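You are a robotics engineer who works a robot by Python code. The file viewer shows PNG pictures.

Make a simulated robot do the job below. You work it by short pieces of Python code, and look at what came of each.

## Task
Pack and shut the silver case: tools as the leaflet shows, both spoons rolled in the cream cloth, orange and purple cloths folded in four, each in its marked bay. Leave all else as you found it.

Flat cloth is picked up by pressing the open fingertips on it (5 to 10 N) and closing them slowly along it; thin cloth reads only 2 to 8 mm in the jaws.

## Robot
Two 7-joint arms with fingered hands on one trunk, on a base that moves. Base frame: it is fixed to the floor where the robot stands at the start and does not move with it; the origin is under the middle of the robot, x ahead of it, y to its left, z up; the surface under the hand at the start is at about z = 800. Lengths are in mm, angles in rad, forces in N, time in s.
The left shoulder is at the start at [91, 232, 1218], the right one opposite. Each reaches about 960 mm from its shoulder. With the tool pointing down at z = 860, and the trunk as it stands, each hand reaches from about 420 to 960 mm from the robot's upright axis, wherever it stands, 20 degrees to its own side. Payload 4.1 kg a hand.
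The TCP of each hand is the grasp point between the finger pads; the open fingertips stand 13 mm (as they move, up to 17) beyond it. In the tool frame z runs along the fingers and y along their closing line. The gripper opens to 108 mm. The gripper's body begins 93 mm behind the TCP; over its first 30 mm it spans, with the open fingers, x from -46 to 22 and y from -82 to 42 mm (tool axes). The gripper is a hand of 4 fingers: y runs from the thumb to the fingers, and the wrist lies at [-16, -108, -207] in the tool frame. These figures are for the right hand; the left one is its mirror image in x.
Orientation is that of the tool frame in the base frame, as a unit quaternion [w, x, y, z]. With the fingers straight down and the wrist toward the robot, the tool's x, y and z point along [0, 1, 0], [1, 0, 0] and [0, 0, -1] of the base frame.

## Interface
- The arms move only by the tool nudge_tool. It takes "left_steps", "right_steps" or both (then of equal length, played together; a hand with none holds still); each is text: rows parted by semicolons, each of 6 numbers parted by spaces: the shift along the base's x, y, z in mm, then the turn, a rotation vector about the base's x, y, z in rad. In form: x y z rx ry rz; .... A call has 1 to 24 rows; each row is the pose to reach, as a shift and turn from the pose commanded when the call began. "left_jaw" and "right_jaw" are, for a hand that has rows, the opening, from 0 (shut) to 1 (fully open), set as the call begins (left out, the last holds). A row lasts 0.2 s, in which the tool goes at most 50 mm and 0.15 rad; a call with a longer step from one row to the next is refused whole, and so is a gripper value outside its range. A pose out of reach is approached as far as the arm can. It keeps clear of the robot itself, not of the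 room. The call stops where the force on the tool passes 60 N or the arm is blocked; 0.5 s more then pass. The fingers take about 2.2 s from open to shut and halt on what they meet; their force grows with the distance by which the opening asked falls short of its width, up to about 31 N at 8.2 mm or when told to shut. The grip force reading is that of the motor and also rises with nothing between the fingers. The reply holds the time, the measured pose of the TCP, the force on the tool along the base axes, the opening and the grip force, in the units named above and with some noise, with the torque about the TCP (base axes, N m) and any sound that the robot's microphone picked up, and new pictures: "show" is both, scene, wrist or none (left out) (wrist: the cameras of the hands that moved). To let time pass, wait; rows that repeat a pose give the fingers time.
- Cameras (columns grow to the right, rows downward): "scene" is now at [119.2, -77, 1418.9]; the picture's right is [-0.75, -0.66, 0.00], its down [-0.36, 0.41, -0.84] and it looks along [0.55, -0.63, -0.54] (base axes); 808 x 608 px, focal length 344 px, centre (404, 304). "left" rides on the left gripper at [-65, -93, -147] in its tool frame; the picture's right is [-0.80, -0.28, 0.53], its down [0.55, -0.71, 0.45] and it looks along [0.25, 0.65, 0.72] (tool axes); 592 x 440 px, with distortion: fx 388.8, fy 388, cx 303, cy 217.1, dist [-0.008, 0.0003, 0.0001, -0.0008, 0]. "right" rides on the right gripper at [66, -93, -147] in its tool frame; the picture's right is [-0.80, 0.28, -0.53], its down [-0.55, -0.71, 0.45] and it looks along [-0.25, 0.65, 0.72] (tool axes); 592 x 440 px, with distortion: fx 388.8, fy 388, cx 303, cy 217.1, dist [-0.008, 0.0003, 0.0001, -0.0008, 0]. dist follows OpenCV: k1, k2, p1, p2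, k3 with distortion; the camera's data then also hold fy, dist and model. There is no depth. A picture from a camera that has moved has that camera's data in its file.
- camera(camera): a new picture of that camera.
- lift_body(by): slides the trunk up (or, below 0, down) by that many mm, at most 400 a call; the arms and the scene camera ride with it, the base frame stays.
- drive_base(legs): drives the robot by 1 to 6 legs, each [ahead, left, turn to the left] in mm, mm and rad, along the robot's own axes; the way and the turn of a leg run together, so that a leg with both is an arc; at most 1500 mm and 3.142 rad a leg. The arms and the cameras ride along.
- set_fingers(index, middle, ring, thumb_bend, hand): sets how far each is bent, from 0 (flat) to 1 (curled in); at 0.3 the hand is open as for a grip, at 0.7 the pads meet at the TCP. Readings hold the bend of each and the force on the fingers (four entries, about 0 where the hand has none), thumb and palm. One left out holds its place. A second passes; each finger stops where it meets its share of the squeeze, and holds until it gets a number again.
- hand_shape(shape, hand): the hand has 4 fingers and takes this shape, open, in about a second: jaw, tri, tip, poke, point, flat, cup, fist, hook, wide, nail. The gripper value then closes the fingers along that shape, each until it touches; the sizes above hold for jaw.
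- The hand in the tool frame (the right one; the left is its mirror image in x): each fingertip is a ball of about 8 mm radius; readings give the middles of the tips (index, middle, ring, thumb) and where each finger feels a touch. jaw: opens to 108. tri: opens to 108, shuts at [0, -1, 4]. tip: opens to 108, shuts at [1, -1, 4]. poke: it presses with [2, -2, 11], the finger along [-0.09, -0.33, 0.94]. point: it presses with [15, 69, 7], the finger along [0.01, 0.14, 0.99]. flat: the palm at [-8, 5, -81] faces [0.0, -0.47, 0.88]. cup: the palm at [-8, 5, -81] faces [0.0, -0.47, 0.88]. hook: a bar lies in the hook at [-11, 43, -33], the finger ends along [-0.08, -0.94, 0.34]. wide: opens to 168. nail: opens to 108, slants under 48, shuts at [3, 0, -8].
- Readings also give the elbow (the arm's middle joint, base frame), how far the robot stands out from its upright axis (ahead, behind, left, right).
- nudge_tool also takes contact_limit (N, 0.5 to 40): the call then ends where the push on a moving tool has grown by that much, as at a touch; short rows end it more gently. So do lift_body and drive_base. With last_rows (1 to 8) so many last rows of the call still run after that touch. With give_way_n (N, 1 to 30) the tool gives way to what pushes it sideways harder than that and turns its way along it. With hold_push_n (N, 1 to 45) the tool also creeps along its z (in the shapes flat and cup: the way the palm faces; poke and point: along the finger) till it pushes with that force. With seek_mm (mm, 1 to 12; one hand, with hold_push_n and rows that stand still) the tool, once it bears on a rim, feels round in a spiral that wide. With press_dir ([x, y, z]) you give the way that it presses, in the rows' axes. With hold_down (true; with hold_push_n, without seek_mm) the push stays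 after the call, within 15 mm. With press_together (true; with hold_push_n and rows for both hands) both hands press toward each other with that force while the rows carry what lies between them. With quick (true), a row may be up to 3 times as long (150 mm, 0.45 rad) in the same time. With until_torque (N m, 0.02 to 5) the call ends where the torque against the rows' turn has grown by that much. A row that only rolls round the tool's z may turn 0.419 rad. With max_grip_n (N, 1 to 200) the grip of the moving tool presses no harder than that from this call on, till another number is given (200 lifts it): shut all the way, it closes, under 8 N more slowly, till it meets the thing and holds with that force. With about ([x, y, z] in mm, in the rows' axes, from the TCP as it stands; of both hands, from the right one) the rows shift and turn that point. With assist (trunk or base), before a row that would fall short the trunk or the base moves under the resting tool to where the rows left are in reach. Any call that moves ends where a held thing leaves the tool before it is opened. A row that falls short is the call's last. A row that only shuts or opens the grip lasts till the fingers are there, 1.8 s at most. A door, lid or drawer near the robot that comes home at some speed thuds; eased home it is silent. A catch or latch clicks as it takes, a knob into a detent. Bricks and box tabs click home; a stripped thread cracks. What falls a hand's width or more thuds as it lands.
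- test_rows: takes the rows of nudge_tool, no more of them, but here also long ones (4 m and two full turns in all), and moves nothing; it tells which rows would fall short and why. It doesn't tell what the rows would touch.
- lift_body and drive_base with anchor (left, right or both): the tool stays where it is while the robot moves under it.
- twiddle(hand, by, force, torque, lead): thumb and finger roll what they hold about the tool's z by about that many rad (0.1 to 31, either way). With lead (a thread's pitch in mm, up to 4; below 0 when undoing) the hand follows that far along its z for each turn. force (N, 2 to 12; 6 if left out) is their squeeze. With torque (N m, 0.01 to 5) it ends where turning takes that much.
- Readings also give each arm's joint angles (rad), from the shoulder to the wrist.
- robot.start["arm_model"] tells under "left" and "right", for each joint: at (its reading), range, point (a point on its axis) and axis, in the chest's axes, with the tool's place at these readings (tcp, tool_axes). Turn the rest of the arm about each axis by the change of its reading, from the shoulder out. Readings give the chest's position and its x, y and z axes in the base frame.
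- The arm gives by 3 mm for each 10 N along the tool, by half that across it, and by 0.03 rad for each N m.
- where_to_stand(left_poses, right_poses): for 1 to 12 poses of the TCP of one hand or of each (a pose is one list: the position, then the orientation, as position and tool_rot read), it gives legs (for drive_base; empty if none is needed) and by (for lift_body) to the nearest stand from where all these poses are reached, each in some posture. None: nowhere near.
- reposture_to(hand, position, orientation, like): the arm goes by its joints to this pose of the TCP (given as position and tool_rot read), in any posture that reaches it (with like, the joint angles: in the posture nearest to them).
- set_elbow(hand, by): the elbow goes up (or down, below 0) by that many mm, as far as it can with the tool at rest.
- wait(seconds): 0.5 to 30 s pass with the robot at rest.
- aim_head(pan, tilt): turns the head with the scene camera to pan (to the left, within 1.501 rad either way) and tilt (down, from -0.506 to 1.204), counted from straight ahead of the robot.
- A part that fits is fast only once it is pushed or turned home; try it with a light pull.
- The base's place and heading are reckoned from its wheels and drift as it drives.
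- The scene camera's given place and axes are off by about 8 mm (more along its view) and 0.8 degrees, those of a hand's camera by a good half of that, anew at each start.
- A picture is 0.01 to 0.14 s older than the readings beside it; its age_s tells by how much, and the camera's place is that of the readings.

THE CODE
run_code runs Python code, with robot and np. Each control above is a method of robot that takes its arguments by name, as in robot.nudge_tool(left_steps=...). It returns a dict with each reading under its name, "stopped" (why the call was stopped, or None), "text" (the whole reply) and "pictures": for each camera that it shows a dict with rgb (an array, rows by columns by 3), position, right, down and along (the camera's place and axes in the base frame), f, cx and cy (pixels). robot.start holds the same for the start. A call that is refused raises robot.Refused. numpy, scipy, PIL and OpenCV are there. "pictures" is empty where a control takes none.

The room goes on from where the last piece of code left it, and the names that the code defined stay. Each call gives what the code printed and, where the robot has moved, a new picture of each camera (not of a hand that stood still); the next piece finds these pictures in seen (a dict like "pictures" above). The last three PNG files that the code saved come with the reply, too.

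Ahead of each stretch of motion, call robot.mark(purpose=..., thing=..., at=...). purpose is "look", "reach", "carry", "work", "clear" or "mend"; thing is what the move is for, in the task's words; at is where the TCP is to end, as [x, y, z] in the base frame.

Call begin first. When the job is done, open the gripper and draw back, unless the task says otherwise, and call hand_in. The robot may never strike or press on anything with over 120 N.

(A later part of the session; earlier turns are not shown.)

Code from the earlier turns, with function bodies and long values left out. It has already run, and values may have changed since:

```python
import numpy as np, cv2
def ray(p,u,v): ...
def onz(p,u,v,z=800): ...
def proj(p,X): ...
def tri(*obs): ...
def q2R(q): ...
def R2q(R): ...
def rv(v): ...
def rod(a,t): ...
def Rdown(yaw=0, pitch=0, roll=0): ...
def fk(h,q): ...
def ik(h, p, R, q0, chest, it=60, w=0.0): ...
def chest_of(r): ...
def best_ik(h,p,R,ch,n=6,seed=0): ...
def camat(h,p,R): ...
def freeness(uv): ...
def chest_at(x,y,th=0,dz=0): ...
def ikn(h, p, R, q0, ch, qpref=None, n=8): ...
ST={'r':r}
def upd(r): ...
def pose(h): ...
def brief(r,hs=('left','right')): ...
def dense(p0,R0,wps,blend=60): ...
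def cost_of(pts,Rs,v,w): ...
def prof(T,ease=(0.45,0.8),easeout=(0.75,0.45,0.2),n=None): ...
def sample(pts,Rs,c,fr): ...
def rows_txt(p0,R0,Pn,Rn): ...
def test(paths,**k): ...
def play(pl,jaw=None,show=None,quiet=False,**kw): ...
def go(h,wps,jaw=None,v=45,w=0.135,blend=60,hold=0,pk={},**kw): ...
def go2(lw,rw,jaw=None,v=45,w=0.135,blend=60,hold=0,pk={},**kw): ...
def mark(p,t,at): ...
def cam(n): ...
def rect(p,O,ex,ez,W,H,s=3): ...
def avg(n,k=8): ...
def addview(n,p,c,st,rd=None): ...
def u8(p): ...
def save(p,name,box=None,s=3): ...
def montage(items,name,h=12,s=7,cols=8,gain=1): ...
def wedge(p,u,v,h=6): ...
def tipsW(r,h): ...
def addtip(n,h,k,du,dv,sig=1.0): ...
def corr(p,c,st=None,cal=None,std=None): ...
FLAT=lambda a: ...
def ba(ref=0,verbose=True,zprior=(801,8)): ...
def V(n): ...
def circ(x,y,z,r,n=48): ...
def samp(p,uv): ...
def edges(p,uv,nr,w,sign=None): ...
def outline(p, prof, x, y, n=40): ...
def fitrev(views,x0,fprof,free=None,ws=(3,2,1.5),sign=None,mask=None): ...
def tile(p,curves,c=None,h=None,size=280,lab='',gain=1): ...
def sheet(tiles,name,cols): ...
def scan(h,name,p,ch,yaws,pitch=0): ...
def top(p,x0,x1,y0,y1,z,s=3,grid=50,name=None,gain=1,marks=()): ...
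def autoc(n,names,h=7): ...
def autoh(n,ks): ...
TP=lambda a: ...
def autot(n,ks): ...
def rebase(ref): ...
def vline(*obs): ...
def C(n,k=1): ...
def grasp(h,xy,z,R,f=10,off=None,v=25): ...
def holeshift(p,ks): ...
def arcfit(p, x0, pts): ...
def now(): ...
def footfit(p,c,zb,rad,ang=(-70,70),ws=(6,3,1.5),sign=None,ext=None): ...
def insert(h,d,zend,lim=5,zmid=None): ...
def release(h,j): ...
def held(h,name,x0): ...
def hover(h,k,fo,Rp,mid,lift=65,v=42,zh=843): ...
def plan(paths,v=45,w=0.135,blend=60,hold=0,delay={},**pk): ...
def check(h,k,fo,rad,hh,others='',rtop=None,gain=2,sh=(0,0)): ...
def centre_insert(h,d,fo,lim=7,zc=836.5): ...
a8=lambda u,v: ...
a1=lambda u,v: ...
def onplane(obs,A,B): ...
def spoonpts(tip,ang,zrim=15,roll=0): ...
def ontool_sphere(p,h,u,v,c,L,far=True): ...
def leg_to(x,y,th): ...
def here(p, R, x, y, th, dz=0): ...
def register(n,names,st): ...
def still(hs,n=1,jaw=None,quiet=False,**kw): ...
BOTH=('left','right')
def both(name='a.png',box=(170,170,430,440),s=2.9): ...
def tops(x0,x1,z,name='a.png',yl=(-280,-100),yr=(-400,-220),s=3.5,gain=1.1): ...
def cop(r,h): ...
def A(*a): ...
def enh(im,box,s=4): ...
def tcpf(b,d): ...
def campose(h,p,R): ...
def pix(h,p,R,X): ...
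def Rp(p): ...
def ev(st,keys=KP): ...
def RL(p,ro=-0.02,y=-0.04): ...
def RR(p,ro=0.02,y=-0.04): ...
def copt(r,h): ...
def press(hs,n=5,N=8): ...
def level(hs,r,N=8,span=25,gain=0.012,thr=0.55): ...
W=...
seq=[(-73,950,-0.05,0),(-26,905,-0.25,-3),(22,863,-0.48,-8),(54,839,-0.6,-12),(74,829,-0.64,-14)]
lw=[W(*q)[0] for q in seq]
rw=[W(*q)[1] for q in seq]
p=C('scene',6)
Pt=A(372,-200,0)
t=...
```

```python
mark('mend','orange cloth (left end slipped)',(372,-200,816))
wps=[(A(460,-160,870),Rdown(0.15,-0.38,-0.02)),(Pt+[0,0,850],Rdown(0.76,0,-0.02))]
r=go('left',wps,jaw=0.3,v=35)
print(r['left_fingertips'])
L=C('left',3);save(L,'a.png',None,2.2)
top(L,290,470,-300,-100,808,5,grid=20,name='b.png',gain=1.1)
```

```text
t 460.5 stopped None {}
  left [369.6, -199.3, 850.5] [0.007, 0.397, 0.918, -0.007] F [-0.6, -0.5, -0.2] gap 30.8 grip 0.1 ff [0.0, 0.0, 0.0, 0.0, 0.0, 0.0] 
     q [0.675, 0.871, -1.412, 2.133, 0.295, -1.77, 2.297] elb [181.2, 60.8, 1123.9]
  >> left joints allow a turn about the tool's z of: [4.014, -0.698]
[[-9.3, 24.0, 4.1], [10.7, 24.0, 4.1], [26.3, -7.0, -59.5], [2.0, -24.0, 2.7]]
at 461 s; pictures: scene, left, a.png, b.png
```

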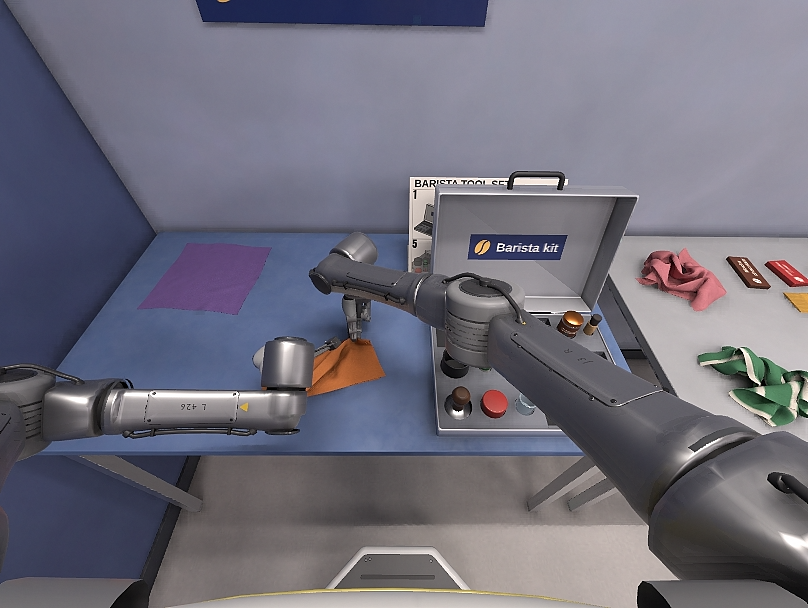

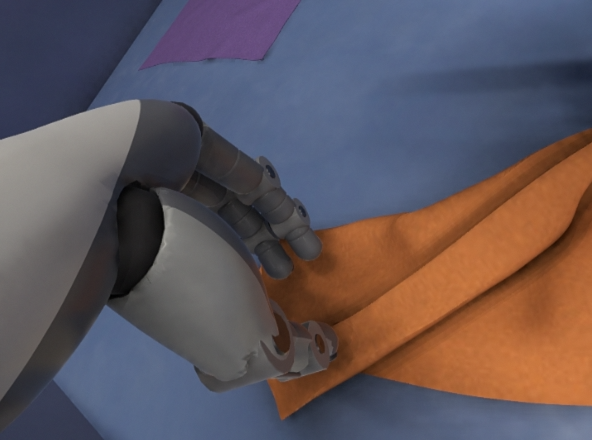

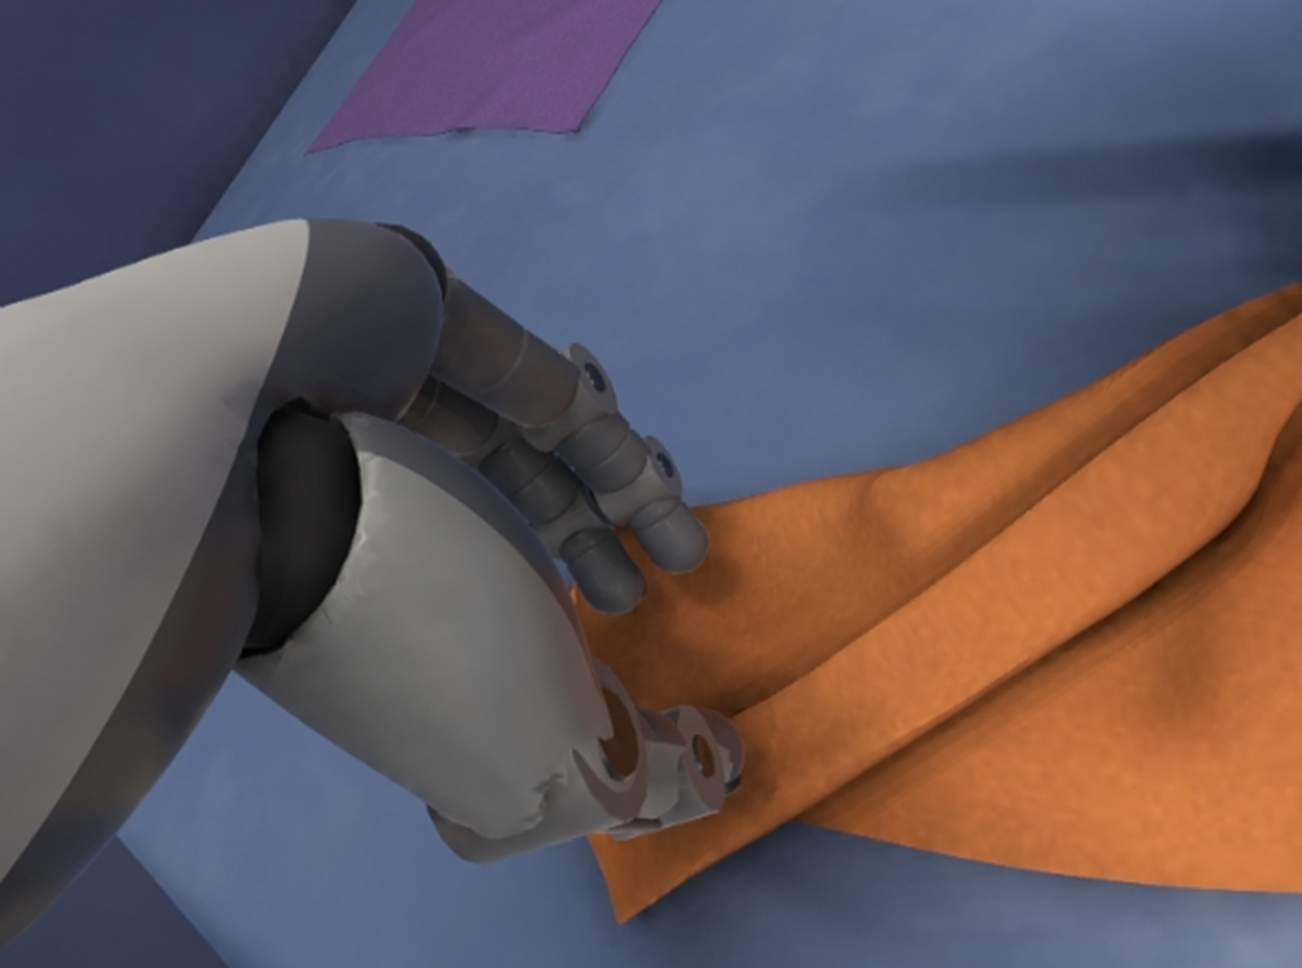

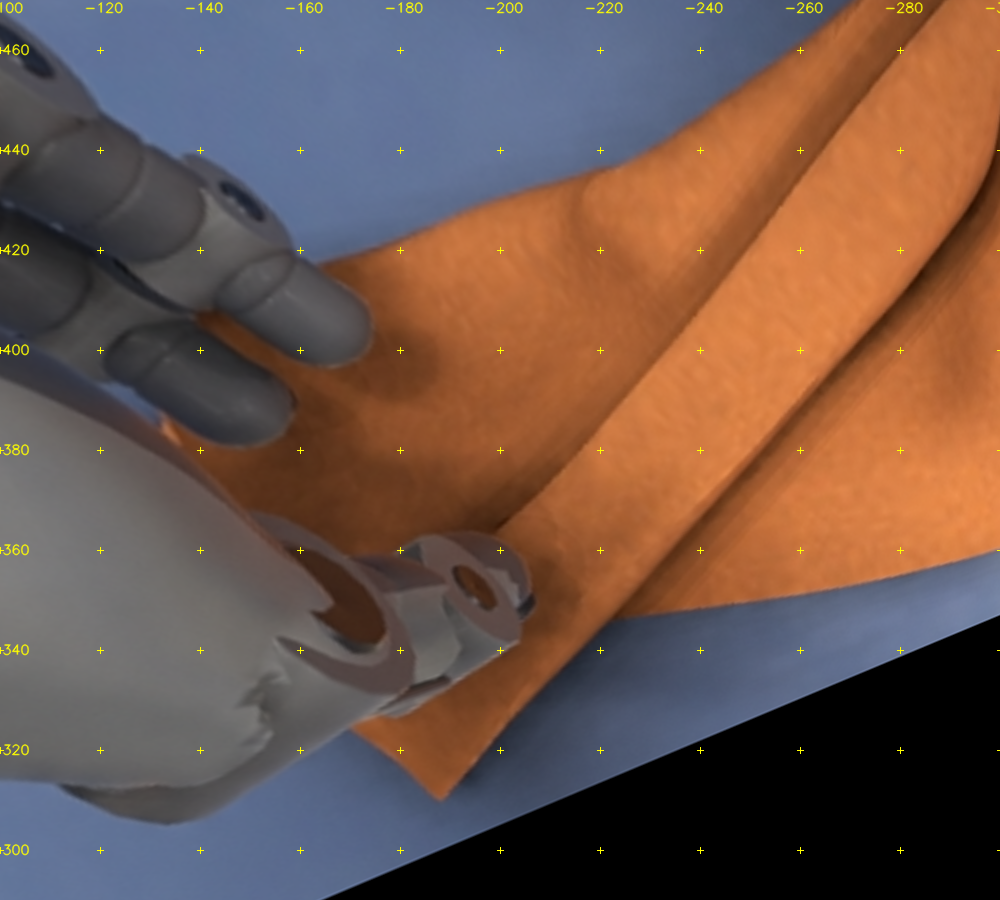

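```python
r0=still(('left',),2,jaw=0.26,quiet=True) if False else None
r=go('left',[(A(367,-200,830),Rdown(0.78,0,-0.02)),(A(367,-200,817),Rdown(0.78,0,-0.02))],jaw=0.26,v=12,hold=2)
print(r['left_mean force'] if 'left_mean force' in r else None,r['left_fingertips'],r['left_touch'],r['left_wrist_torque'])
L=C('left',3);save(L,'a.png',(150,150,500,440),3.6)
```

```text
t 462.6 stopped None {}
  left [367.0, -199.6, 817.6] [0.009, 0.385, 0.923, -0.003] F [-0.1, -0.5, 0.1] gap 26.9 grip 0.1 ff [0.0, 0.0, 0.0, 0.1, 0.1, 0.1] 
     q [0.635, 0.826, -1.431, 2.046, 0.244, -1.74, 2.32] elb [169.2, 49.1, 1103.1]
  >> left joints allow a turn about the tool's z of: [4.189, -0.698]
Traceback (most recent call last):
  File "code182", line 3, in <module>
    print(r['left_mean force'] if 'left_mean force' in r else None,r['left_fingertips'],r['left_touch'],r['left_wrist_torque'])
                                                                                        ~^^^^^^^^^^^^^^
KeyError: 'left_touch'
at 463 s; pictures: scene, left
```

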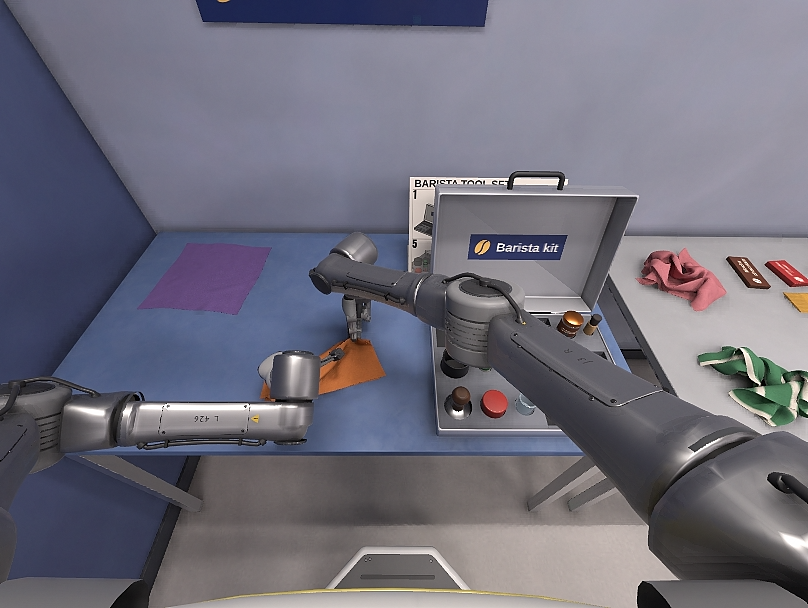

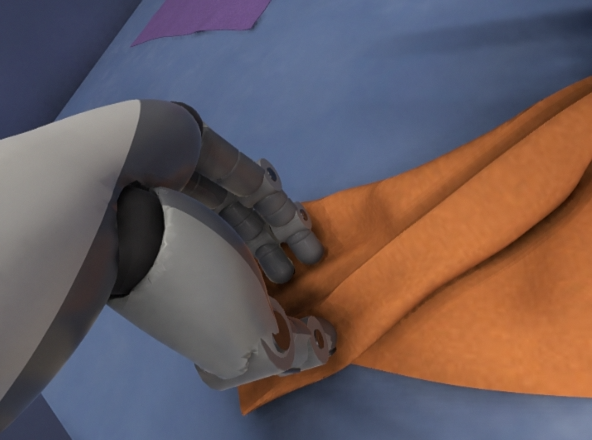

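```python
print(ST['r'].get('left_mean force'),ST['r']['left_fingertips'])
L=C('left',3);save(L,'a.png',(200,180,460,440),4.2)
```

```text
[0.33, -0.3, -0.07] [[-9.3, 20.5, 4.4], [10.2, 21.1, 4.4], [26.5, -8.1, -59.5], [0.8, -22.8, 3.8]]
at 463 s; pictures: a.png
```

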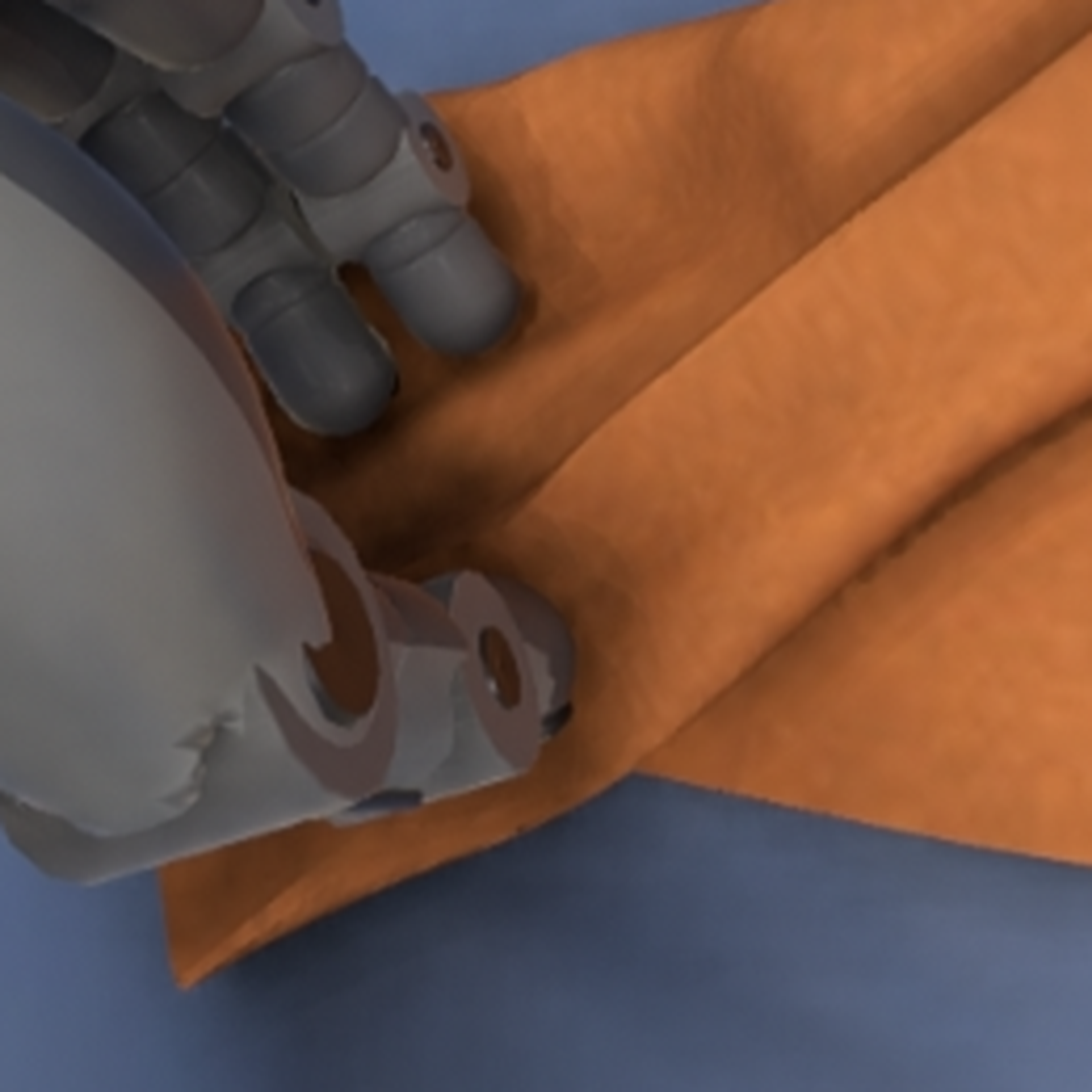

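```python
r=go('left',[(A(367,-200,815.6),Rdown(0.78,-0.01,-0.02))],v=3,quiet=True)
r=still(('left',),3,jaw=0.1)
print(r['left_mean force'])
L=C('left',3);save(L,'a.png',(200,180,460,440),4.2)
```

```text
t 464.6 stopped None {}
  left [368.2, -200.2, 814.6] [0.007, 0.385, 0.923, -0.009] F [0.9, -0.1, 0.0] gap 12.1 grip 15.2 ff [0.1, 0.0, 0.0, 0.1, 0.0, 0.0] 
     q [0.634, 0.827, -1.426, 2.044, 0.255, -1.728, 2.316] elb [171.4, 54.1, 1103.3]
  >> left joints allow a turn about the tool's z of: [3.84, -0.698]
   tips [[-8.7, 9.5, 3.5], [10.6, 6.3, -0.3], [27.3, -6.5, -64.0], [-2.2, -4.4, 0.3]]
[0.14, 0.11, 0.32]
at 465 s; pictures: scene, left, a.png
```

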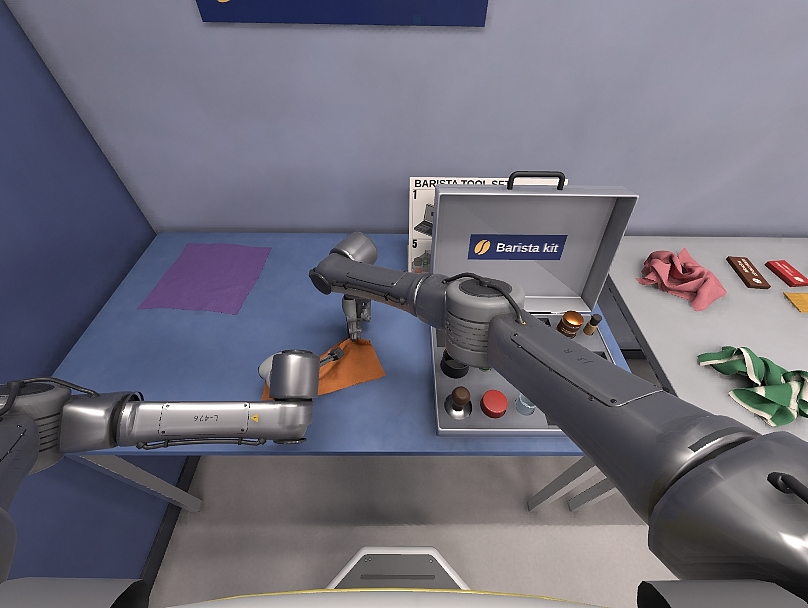

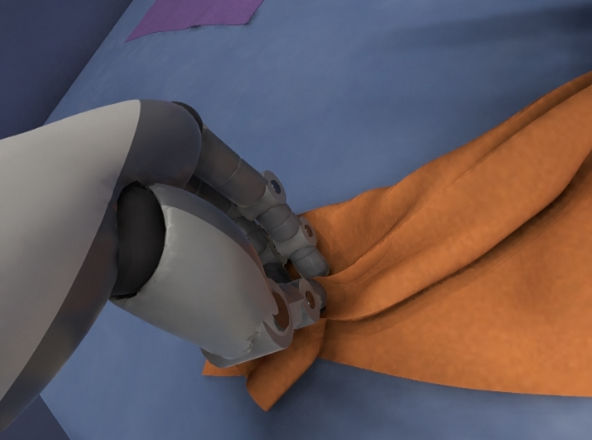

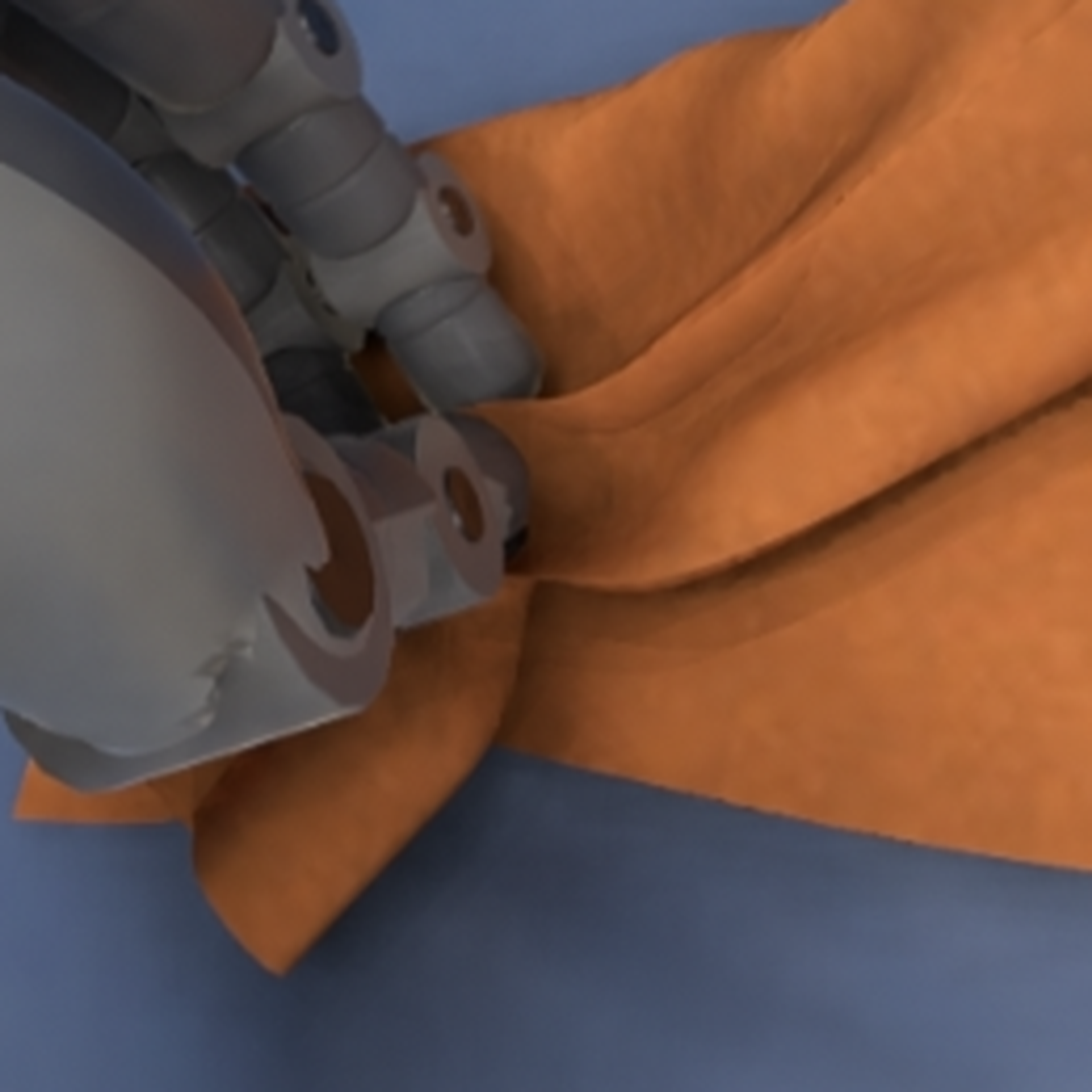

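```python
r=go('left',[(A(374,-204,865),Rdown(0.78,-0.01,-0.02))],v=9)
print(r['left_fingertips'])
L=C('left',3);save(L,'a.png',(130,130,560,440),3.0)
```

```text
t 467.0 stopped stopped in row 4 (left hand): the held thing left the tool; the commanded pose is now the measured one {}
  left [367.9, -202.3, 828.3] [0.005, 0.384, 0.923, -0.009] F [0.4, -0.3, -1.1] gap 11.2 grip 0.1 ff [0.0, 0.0, 0.1, 0.0, 0.1, 0.0] 
     q [0.651, 0.836, -1.419, 2.075, 0.278, -1.754, 2.316] elb [177.4, 50.8, 1108.1]
  >> left joints allow a turn about the tool's z of: [3.84, -0.698]
  >> stopped in row 4 (left hand): the held thing left the tool; the commanded pose is now the measured one
[[-9.6, 12.9, 3.8], [10.0, 12.1, 4.1], [26.9, -8.0, -60.2], [-0.1, -14.9, 3.2]]
at 467 s; pictures: scene, left, a.png
```

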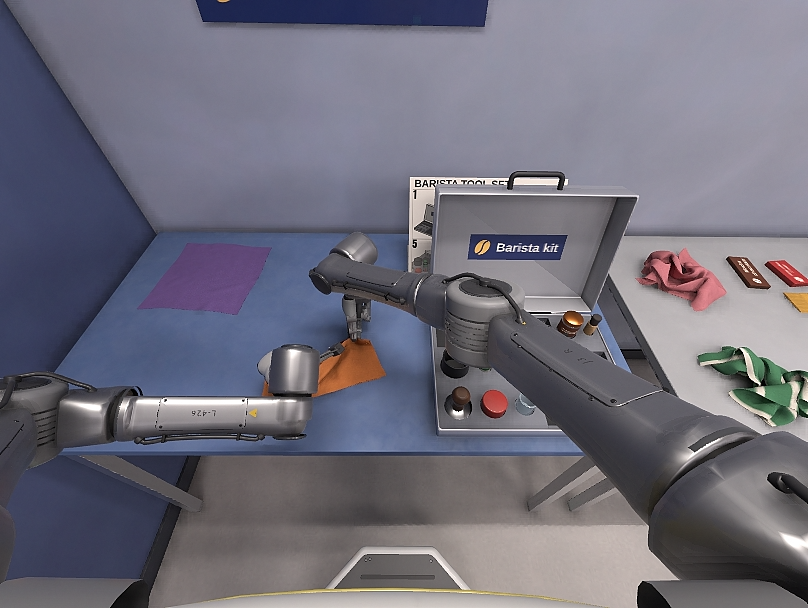

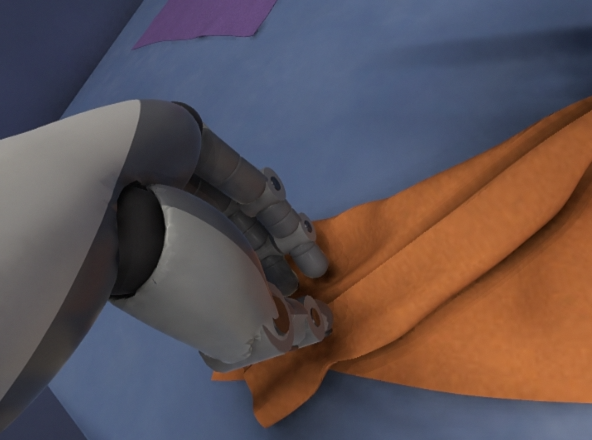

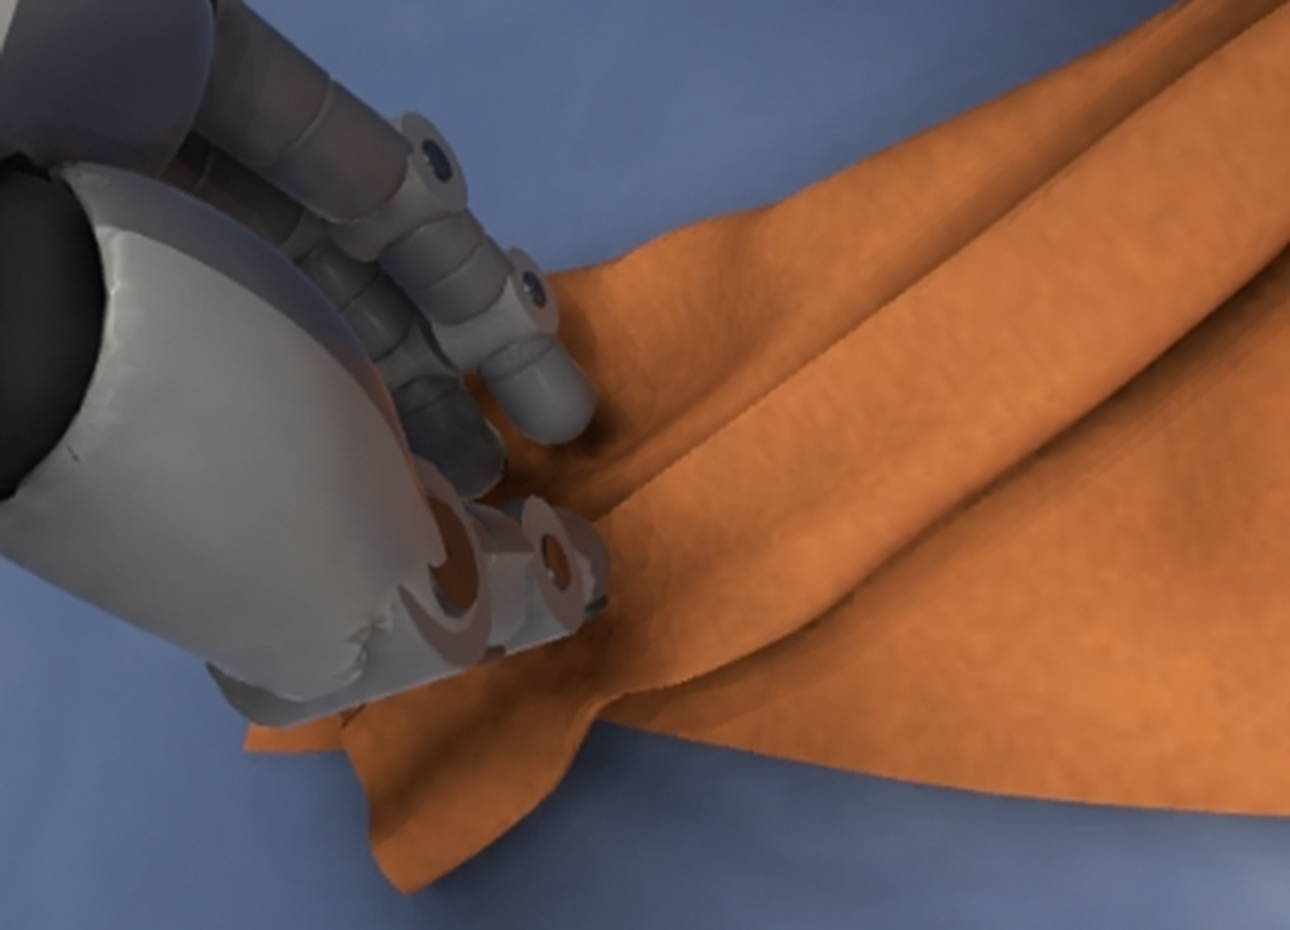

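```python
L=C('left',3)
top(L,290,470,-300,-100,808,5,grid=20,name='b.png',gain=1.2)
```

```text
at 467 s; pictures: b.png
```

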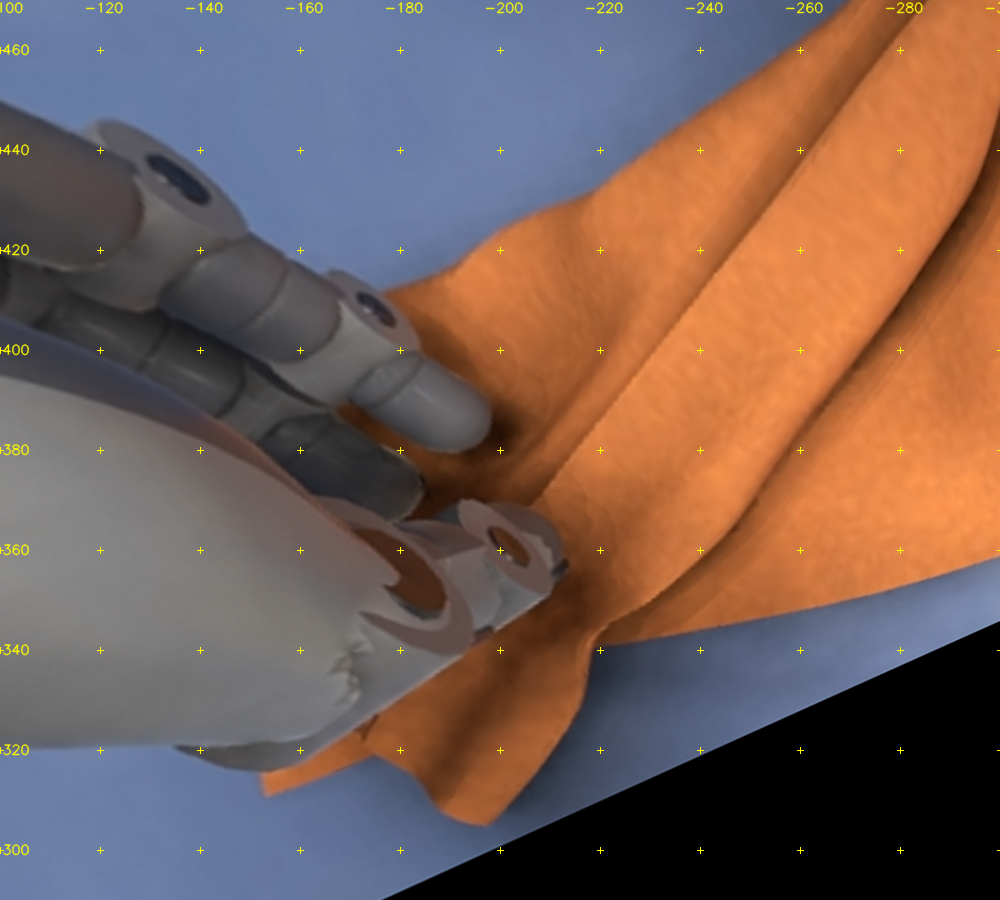

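```python
def hd(y): return A(np.cos(y),np.sin(y),0)
def S_(b,y,p=-0.25,ro=-0.02): return (tcpf(b,hd(y)),Rdown(y,p,ro))
mark('mend','orange cloth (unroll the pleat)',tcpf((400,-168,812.3),hd(0.62)))
r=go('left',[S_((372,-193,824),0.78)],jaw=0.3,v=10,hold=1,quiet=True)
r=go('left',[S_((373,-192,814.2),0.78),S_((385,-180,813),0.7),S_((397,-170,812.3),0.62)],v=6,blend=6)
print(r['left_fingertips'])
L=C('left',3)
top(L,290,470,-300,-100,808,5,grid=20,name='b.png',gain=1.2)
```

```text
t 470.8 stopped None {}
  left [376.7, -183.4, 820.9] [-0.05, 0.453, 0.882, -0.115] F [-0.3, 0.3, 0.4] gap 29.4 grip 0.0 ff [0.0, 0.0, 0.1, 0.0, 0.1, 0.0] 
     q [0.649, 0.969, -1.33, 2.051, 0.49, -1.433, 2.061] elb [161.8, 91.1, 1142.1]
  >> left joints allow a turn about the tool's z of: [4.189, -1.222]
[[-9.2, 24.3, 3.4], [8.6, 23.4, 4.3], [26.9, -8.0, -60.2], [2.1, -23.7, 3.1]]
at 471 s; pictures: scene, left, b.png
```

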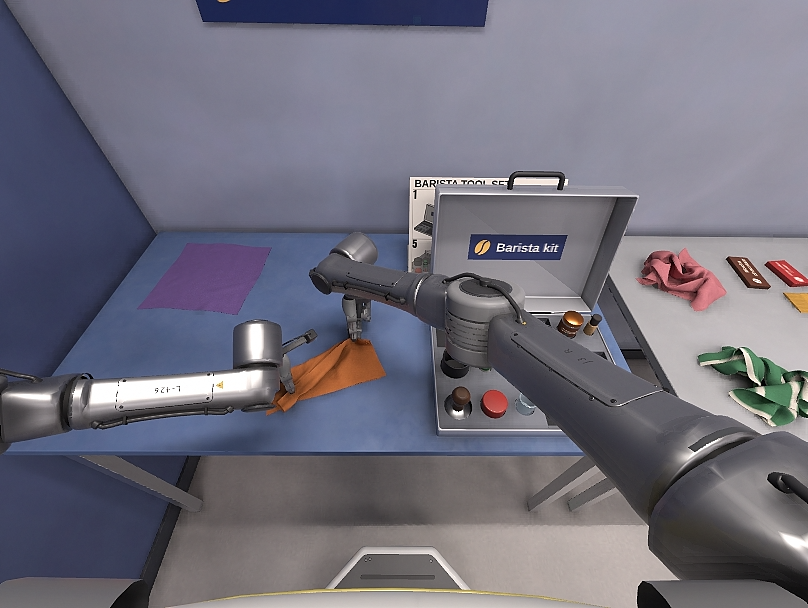

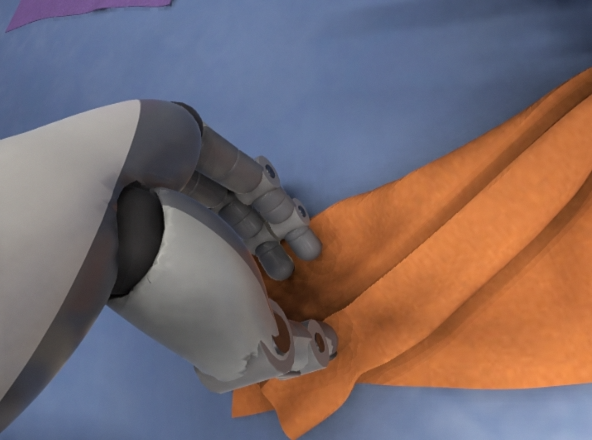

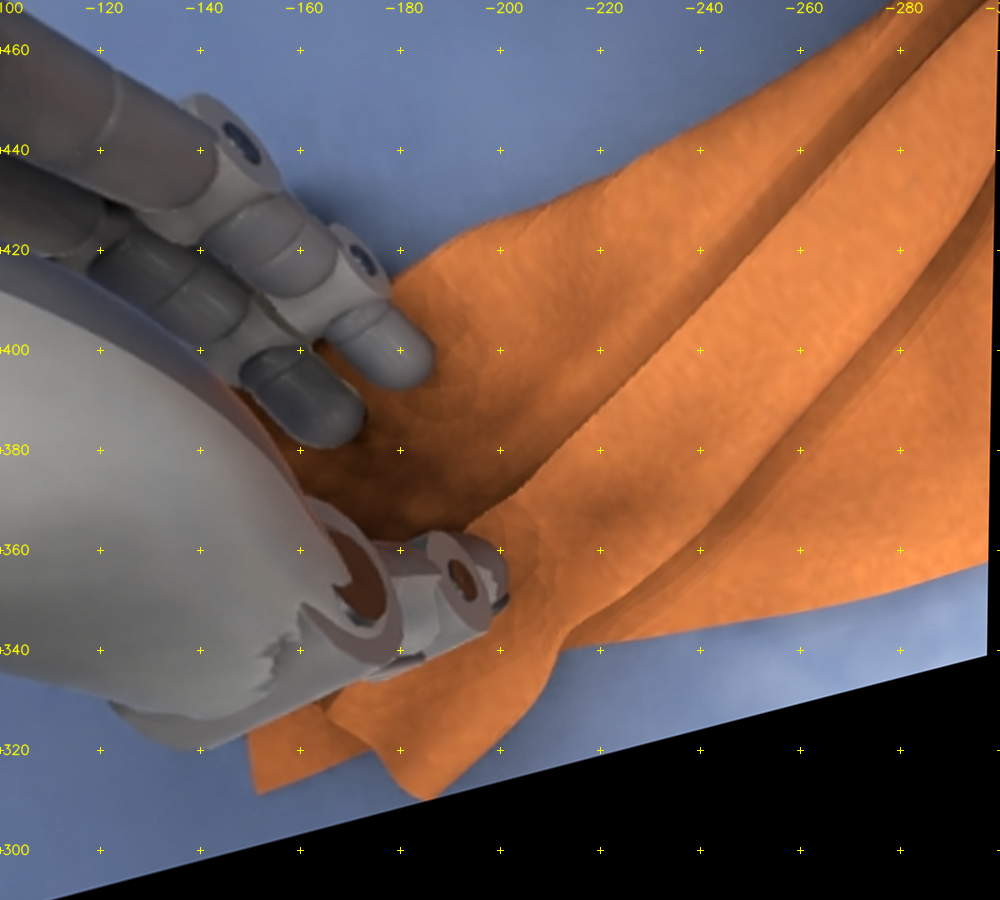

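```python
mark('mend','orange cloth (take the crease again)',(364,-195,817))
p0,R0=pose('left')
r=go('left',[(p0+[0,0,9],R0),(A(365,-194,829),Rdown(0.78,-0.01,-0.02)),(A(364.5,-194.5,816.8),Rdown(0.78,-0.01,-0.02))],jaw=0.28,v=9,blend=8,hold=3)
print(r.get('left_mean force'),r['left_fingertips'])
L=C('left',3);save(L,'a.png',(200,180,460,440),4.2)
```

```text
t 473.3 stopped None {}
  left [364.8, -193.2, 816.0] [0.008, 0.386, 0.922, -0.008] F [0.0, 0.0, 0.4] gap 29.4 grip 0.1 ff [0.0, 0.0, 0.1, 0.0, 0.0, 0.0] 
     q [0.62, 0.843, -1.417, 2.058, 0.241, -1.726, 2.307] elb [169.2, 56.9, 1105.4]
  >> left joints allow a turn about the tool's z of: [4.189, -0.698]
[-0.24, 0.1, 0.06] [[-9.0, 22.6, 3.7], [9.9, 22.6, 4.6], [26.9, -8.0, -60.2], [0.7, -23.0, 3.7]]
at 473 s; pictures: scene, left, a.png
```

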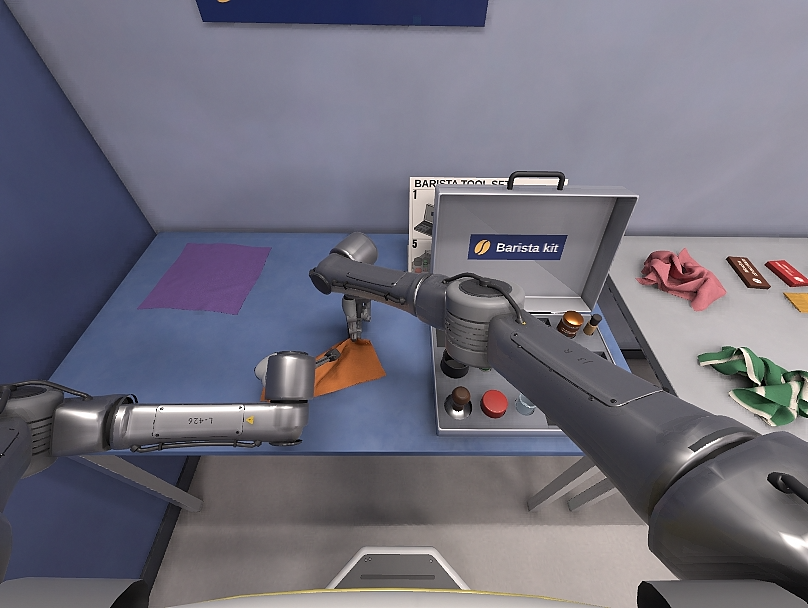

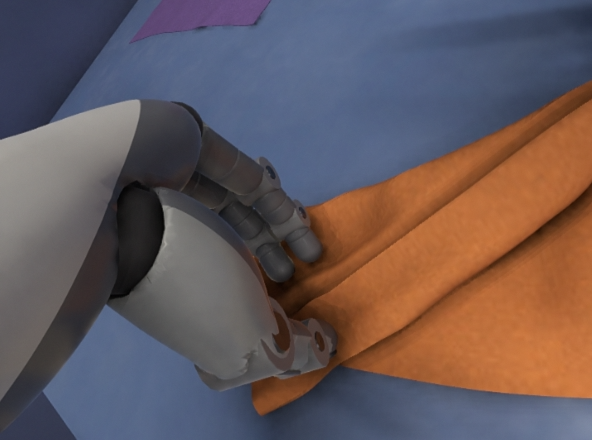

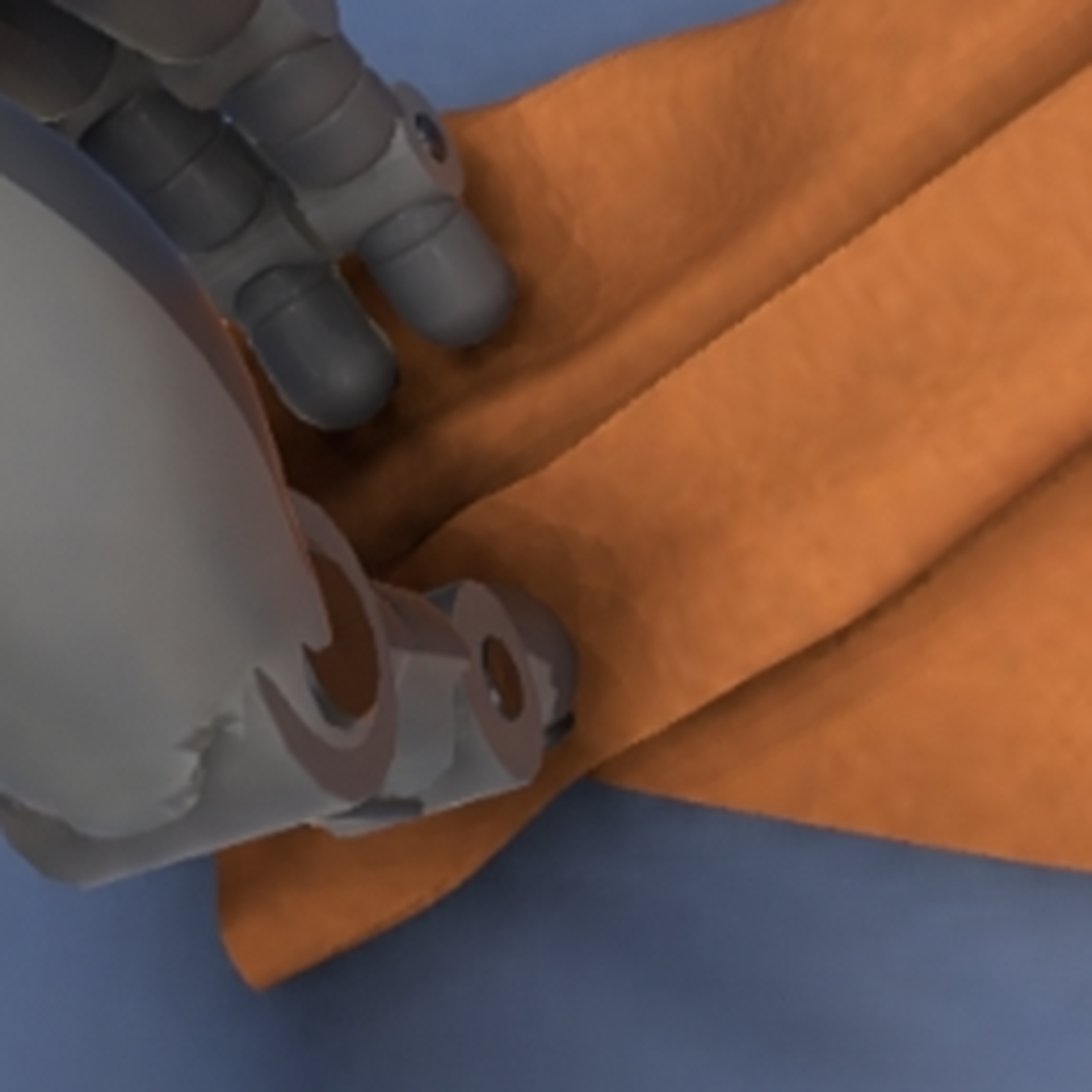

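```python
r=upd(robot.nudge_tool(left_steps='0 0 0.6 0 0 0; 0 0 1.0 0 0 0; 0 0 1.0 0 0 0; 0 0 1.0 0 0 0; 0 0 1.0 0 0 0',left_jaw=0.0))
brief(r,('left',));print(r['left_fingertips'])
L=C('left',3);save(L,'a.png',(200,180,460,440),4.2)
```

```text
t 474.8 stopped None {}
  left [365.8, -195.0, 817.6] [0.008, 0.386, 0.922, -0.008] F [0.7, 0.4, 0.8] gap 0.0 grip 0.7 ff [0.1, 0.1, 0.1, 0.1, 0.0, 0.1] 
     q [0.621, 0.843, -1.415, 2.058, 0.243, -1.726, 2.306] elb [166.7, 57.8, 1106.9]
  >> left joints allow a turn about the tool's z of: [4.189, -0.698]
[[-10.1, 5.6, 5.0], [9.2, 3.1, 6.3], [26.9, -8.0, -60.2], [-1.6, -10.9, 4.2]]
at 475 s; pictures: scene, left, a.png
```

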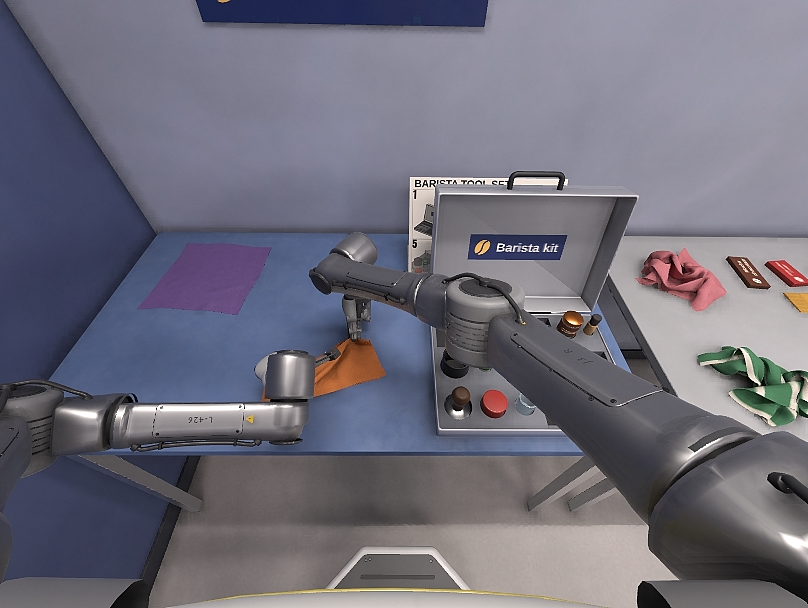

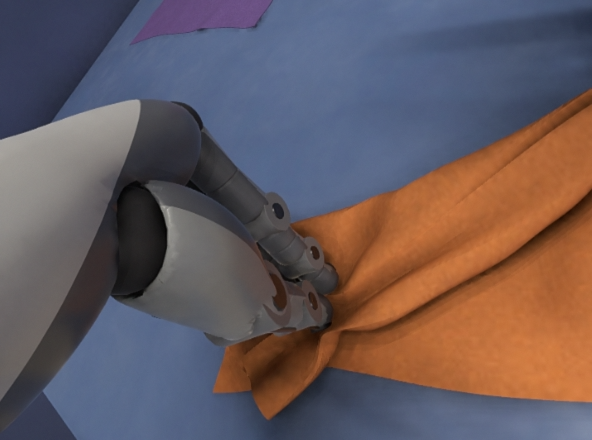

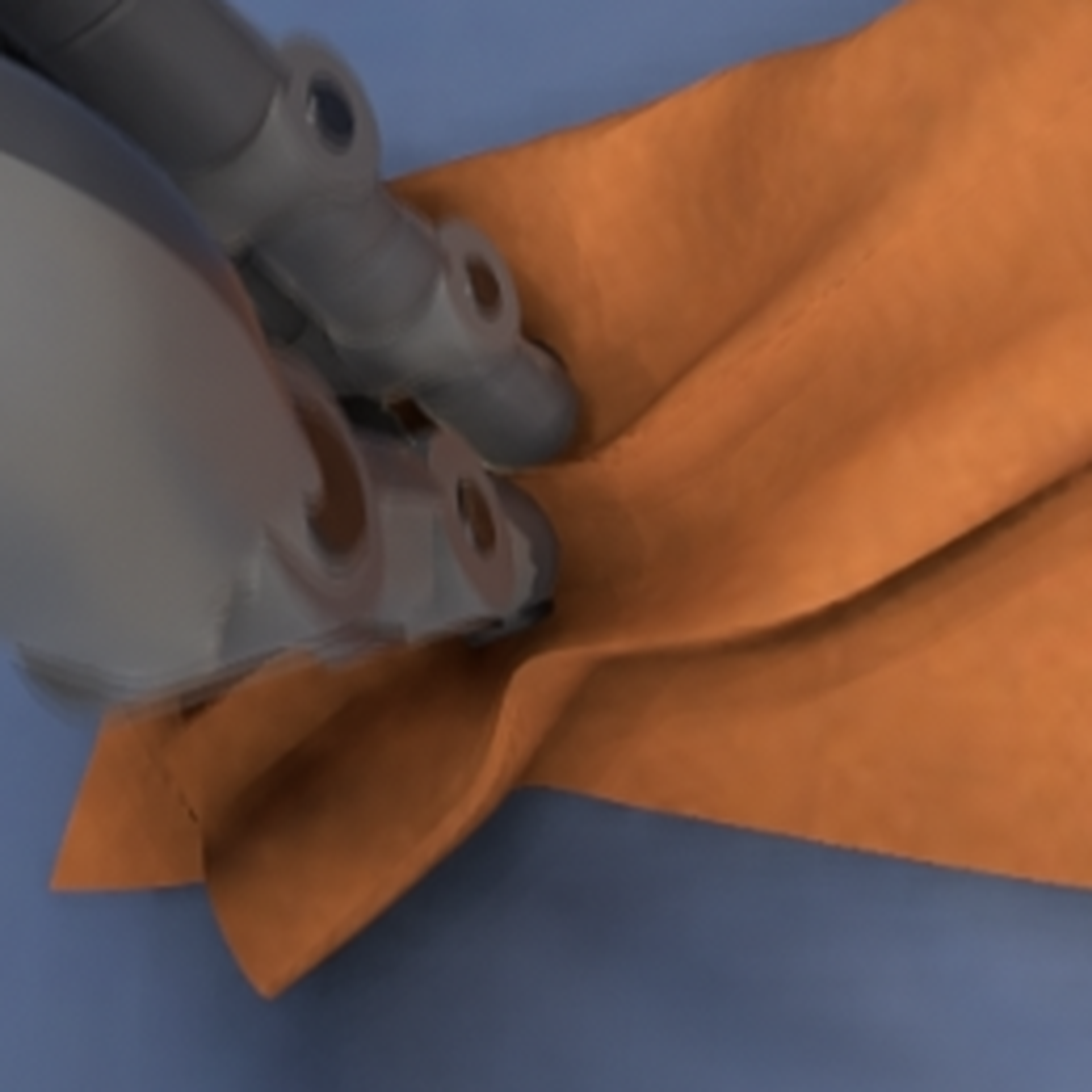

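```python
p0,R0=pose('left')
r=go('left',[(p0+[0,0,8],R0),(p0+[6,-6,45],R0)],jaw=0,v=6,blend=5)
print(r['left_fingertips'])
L=C('left',3);save(L,'a.png',(130,130,560,440),3.0)
```

```text
t 478.3 stopped None {}
  left [372.0, -200.4, 862.9] [0.008, 0.386, 0.922, -0.008] F [-0.9, 0.0, -0.2] gap 0.0 grip 30.6 ff [0.0, 0.0, 0.1, 0.0, 0.1, 0.0] 
     q [0.667, 0.866, -1.365, 2.154, 0.312, -1.815, 2.286] elb [181.1, 61.4, 1121.1]
  >> left joints allow a turn about the tool's z of: [4.189, -0.698]
[[-11.0, 6.7, 5.5], [10.1, -4.0, -0.4], [27.2, -6.5, -65.0], [-3.7, 0.8, 1.0]]
at 479 s; pictures: scene, left, a.png
```

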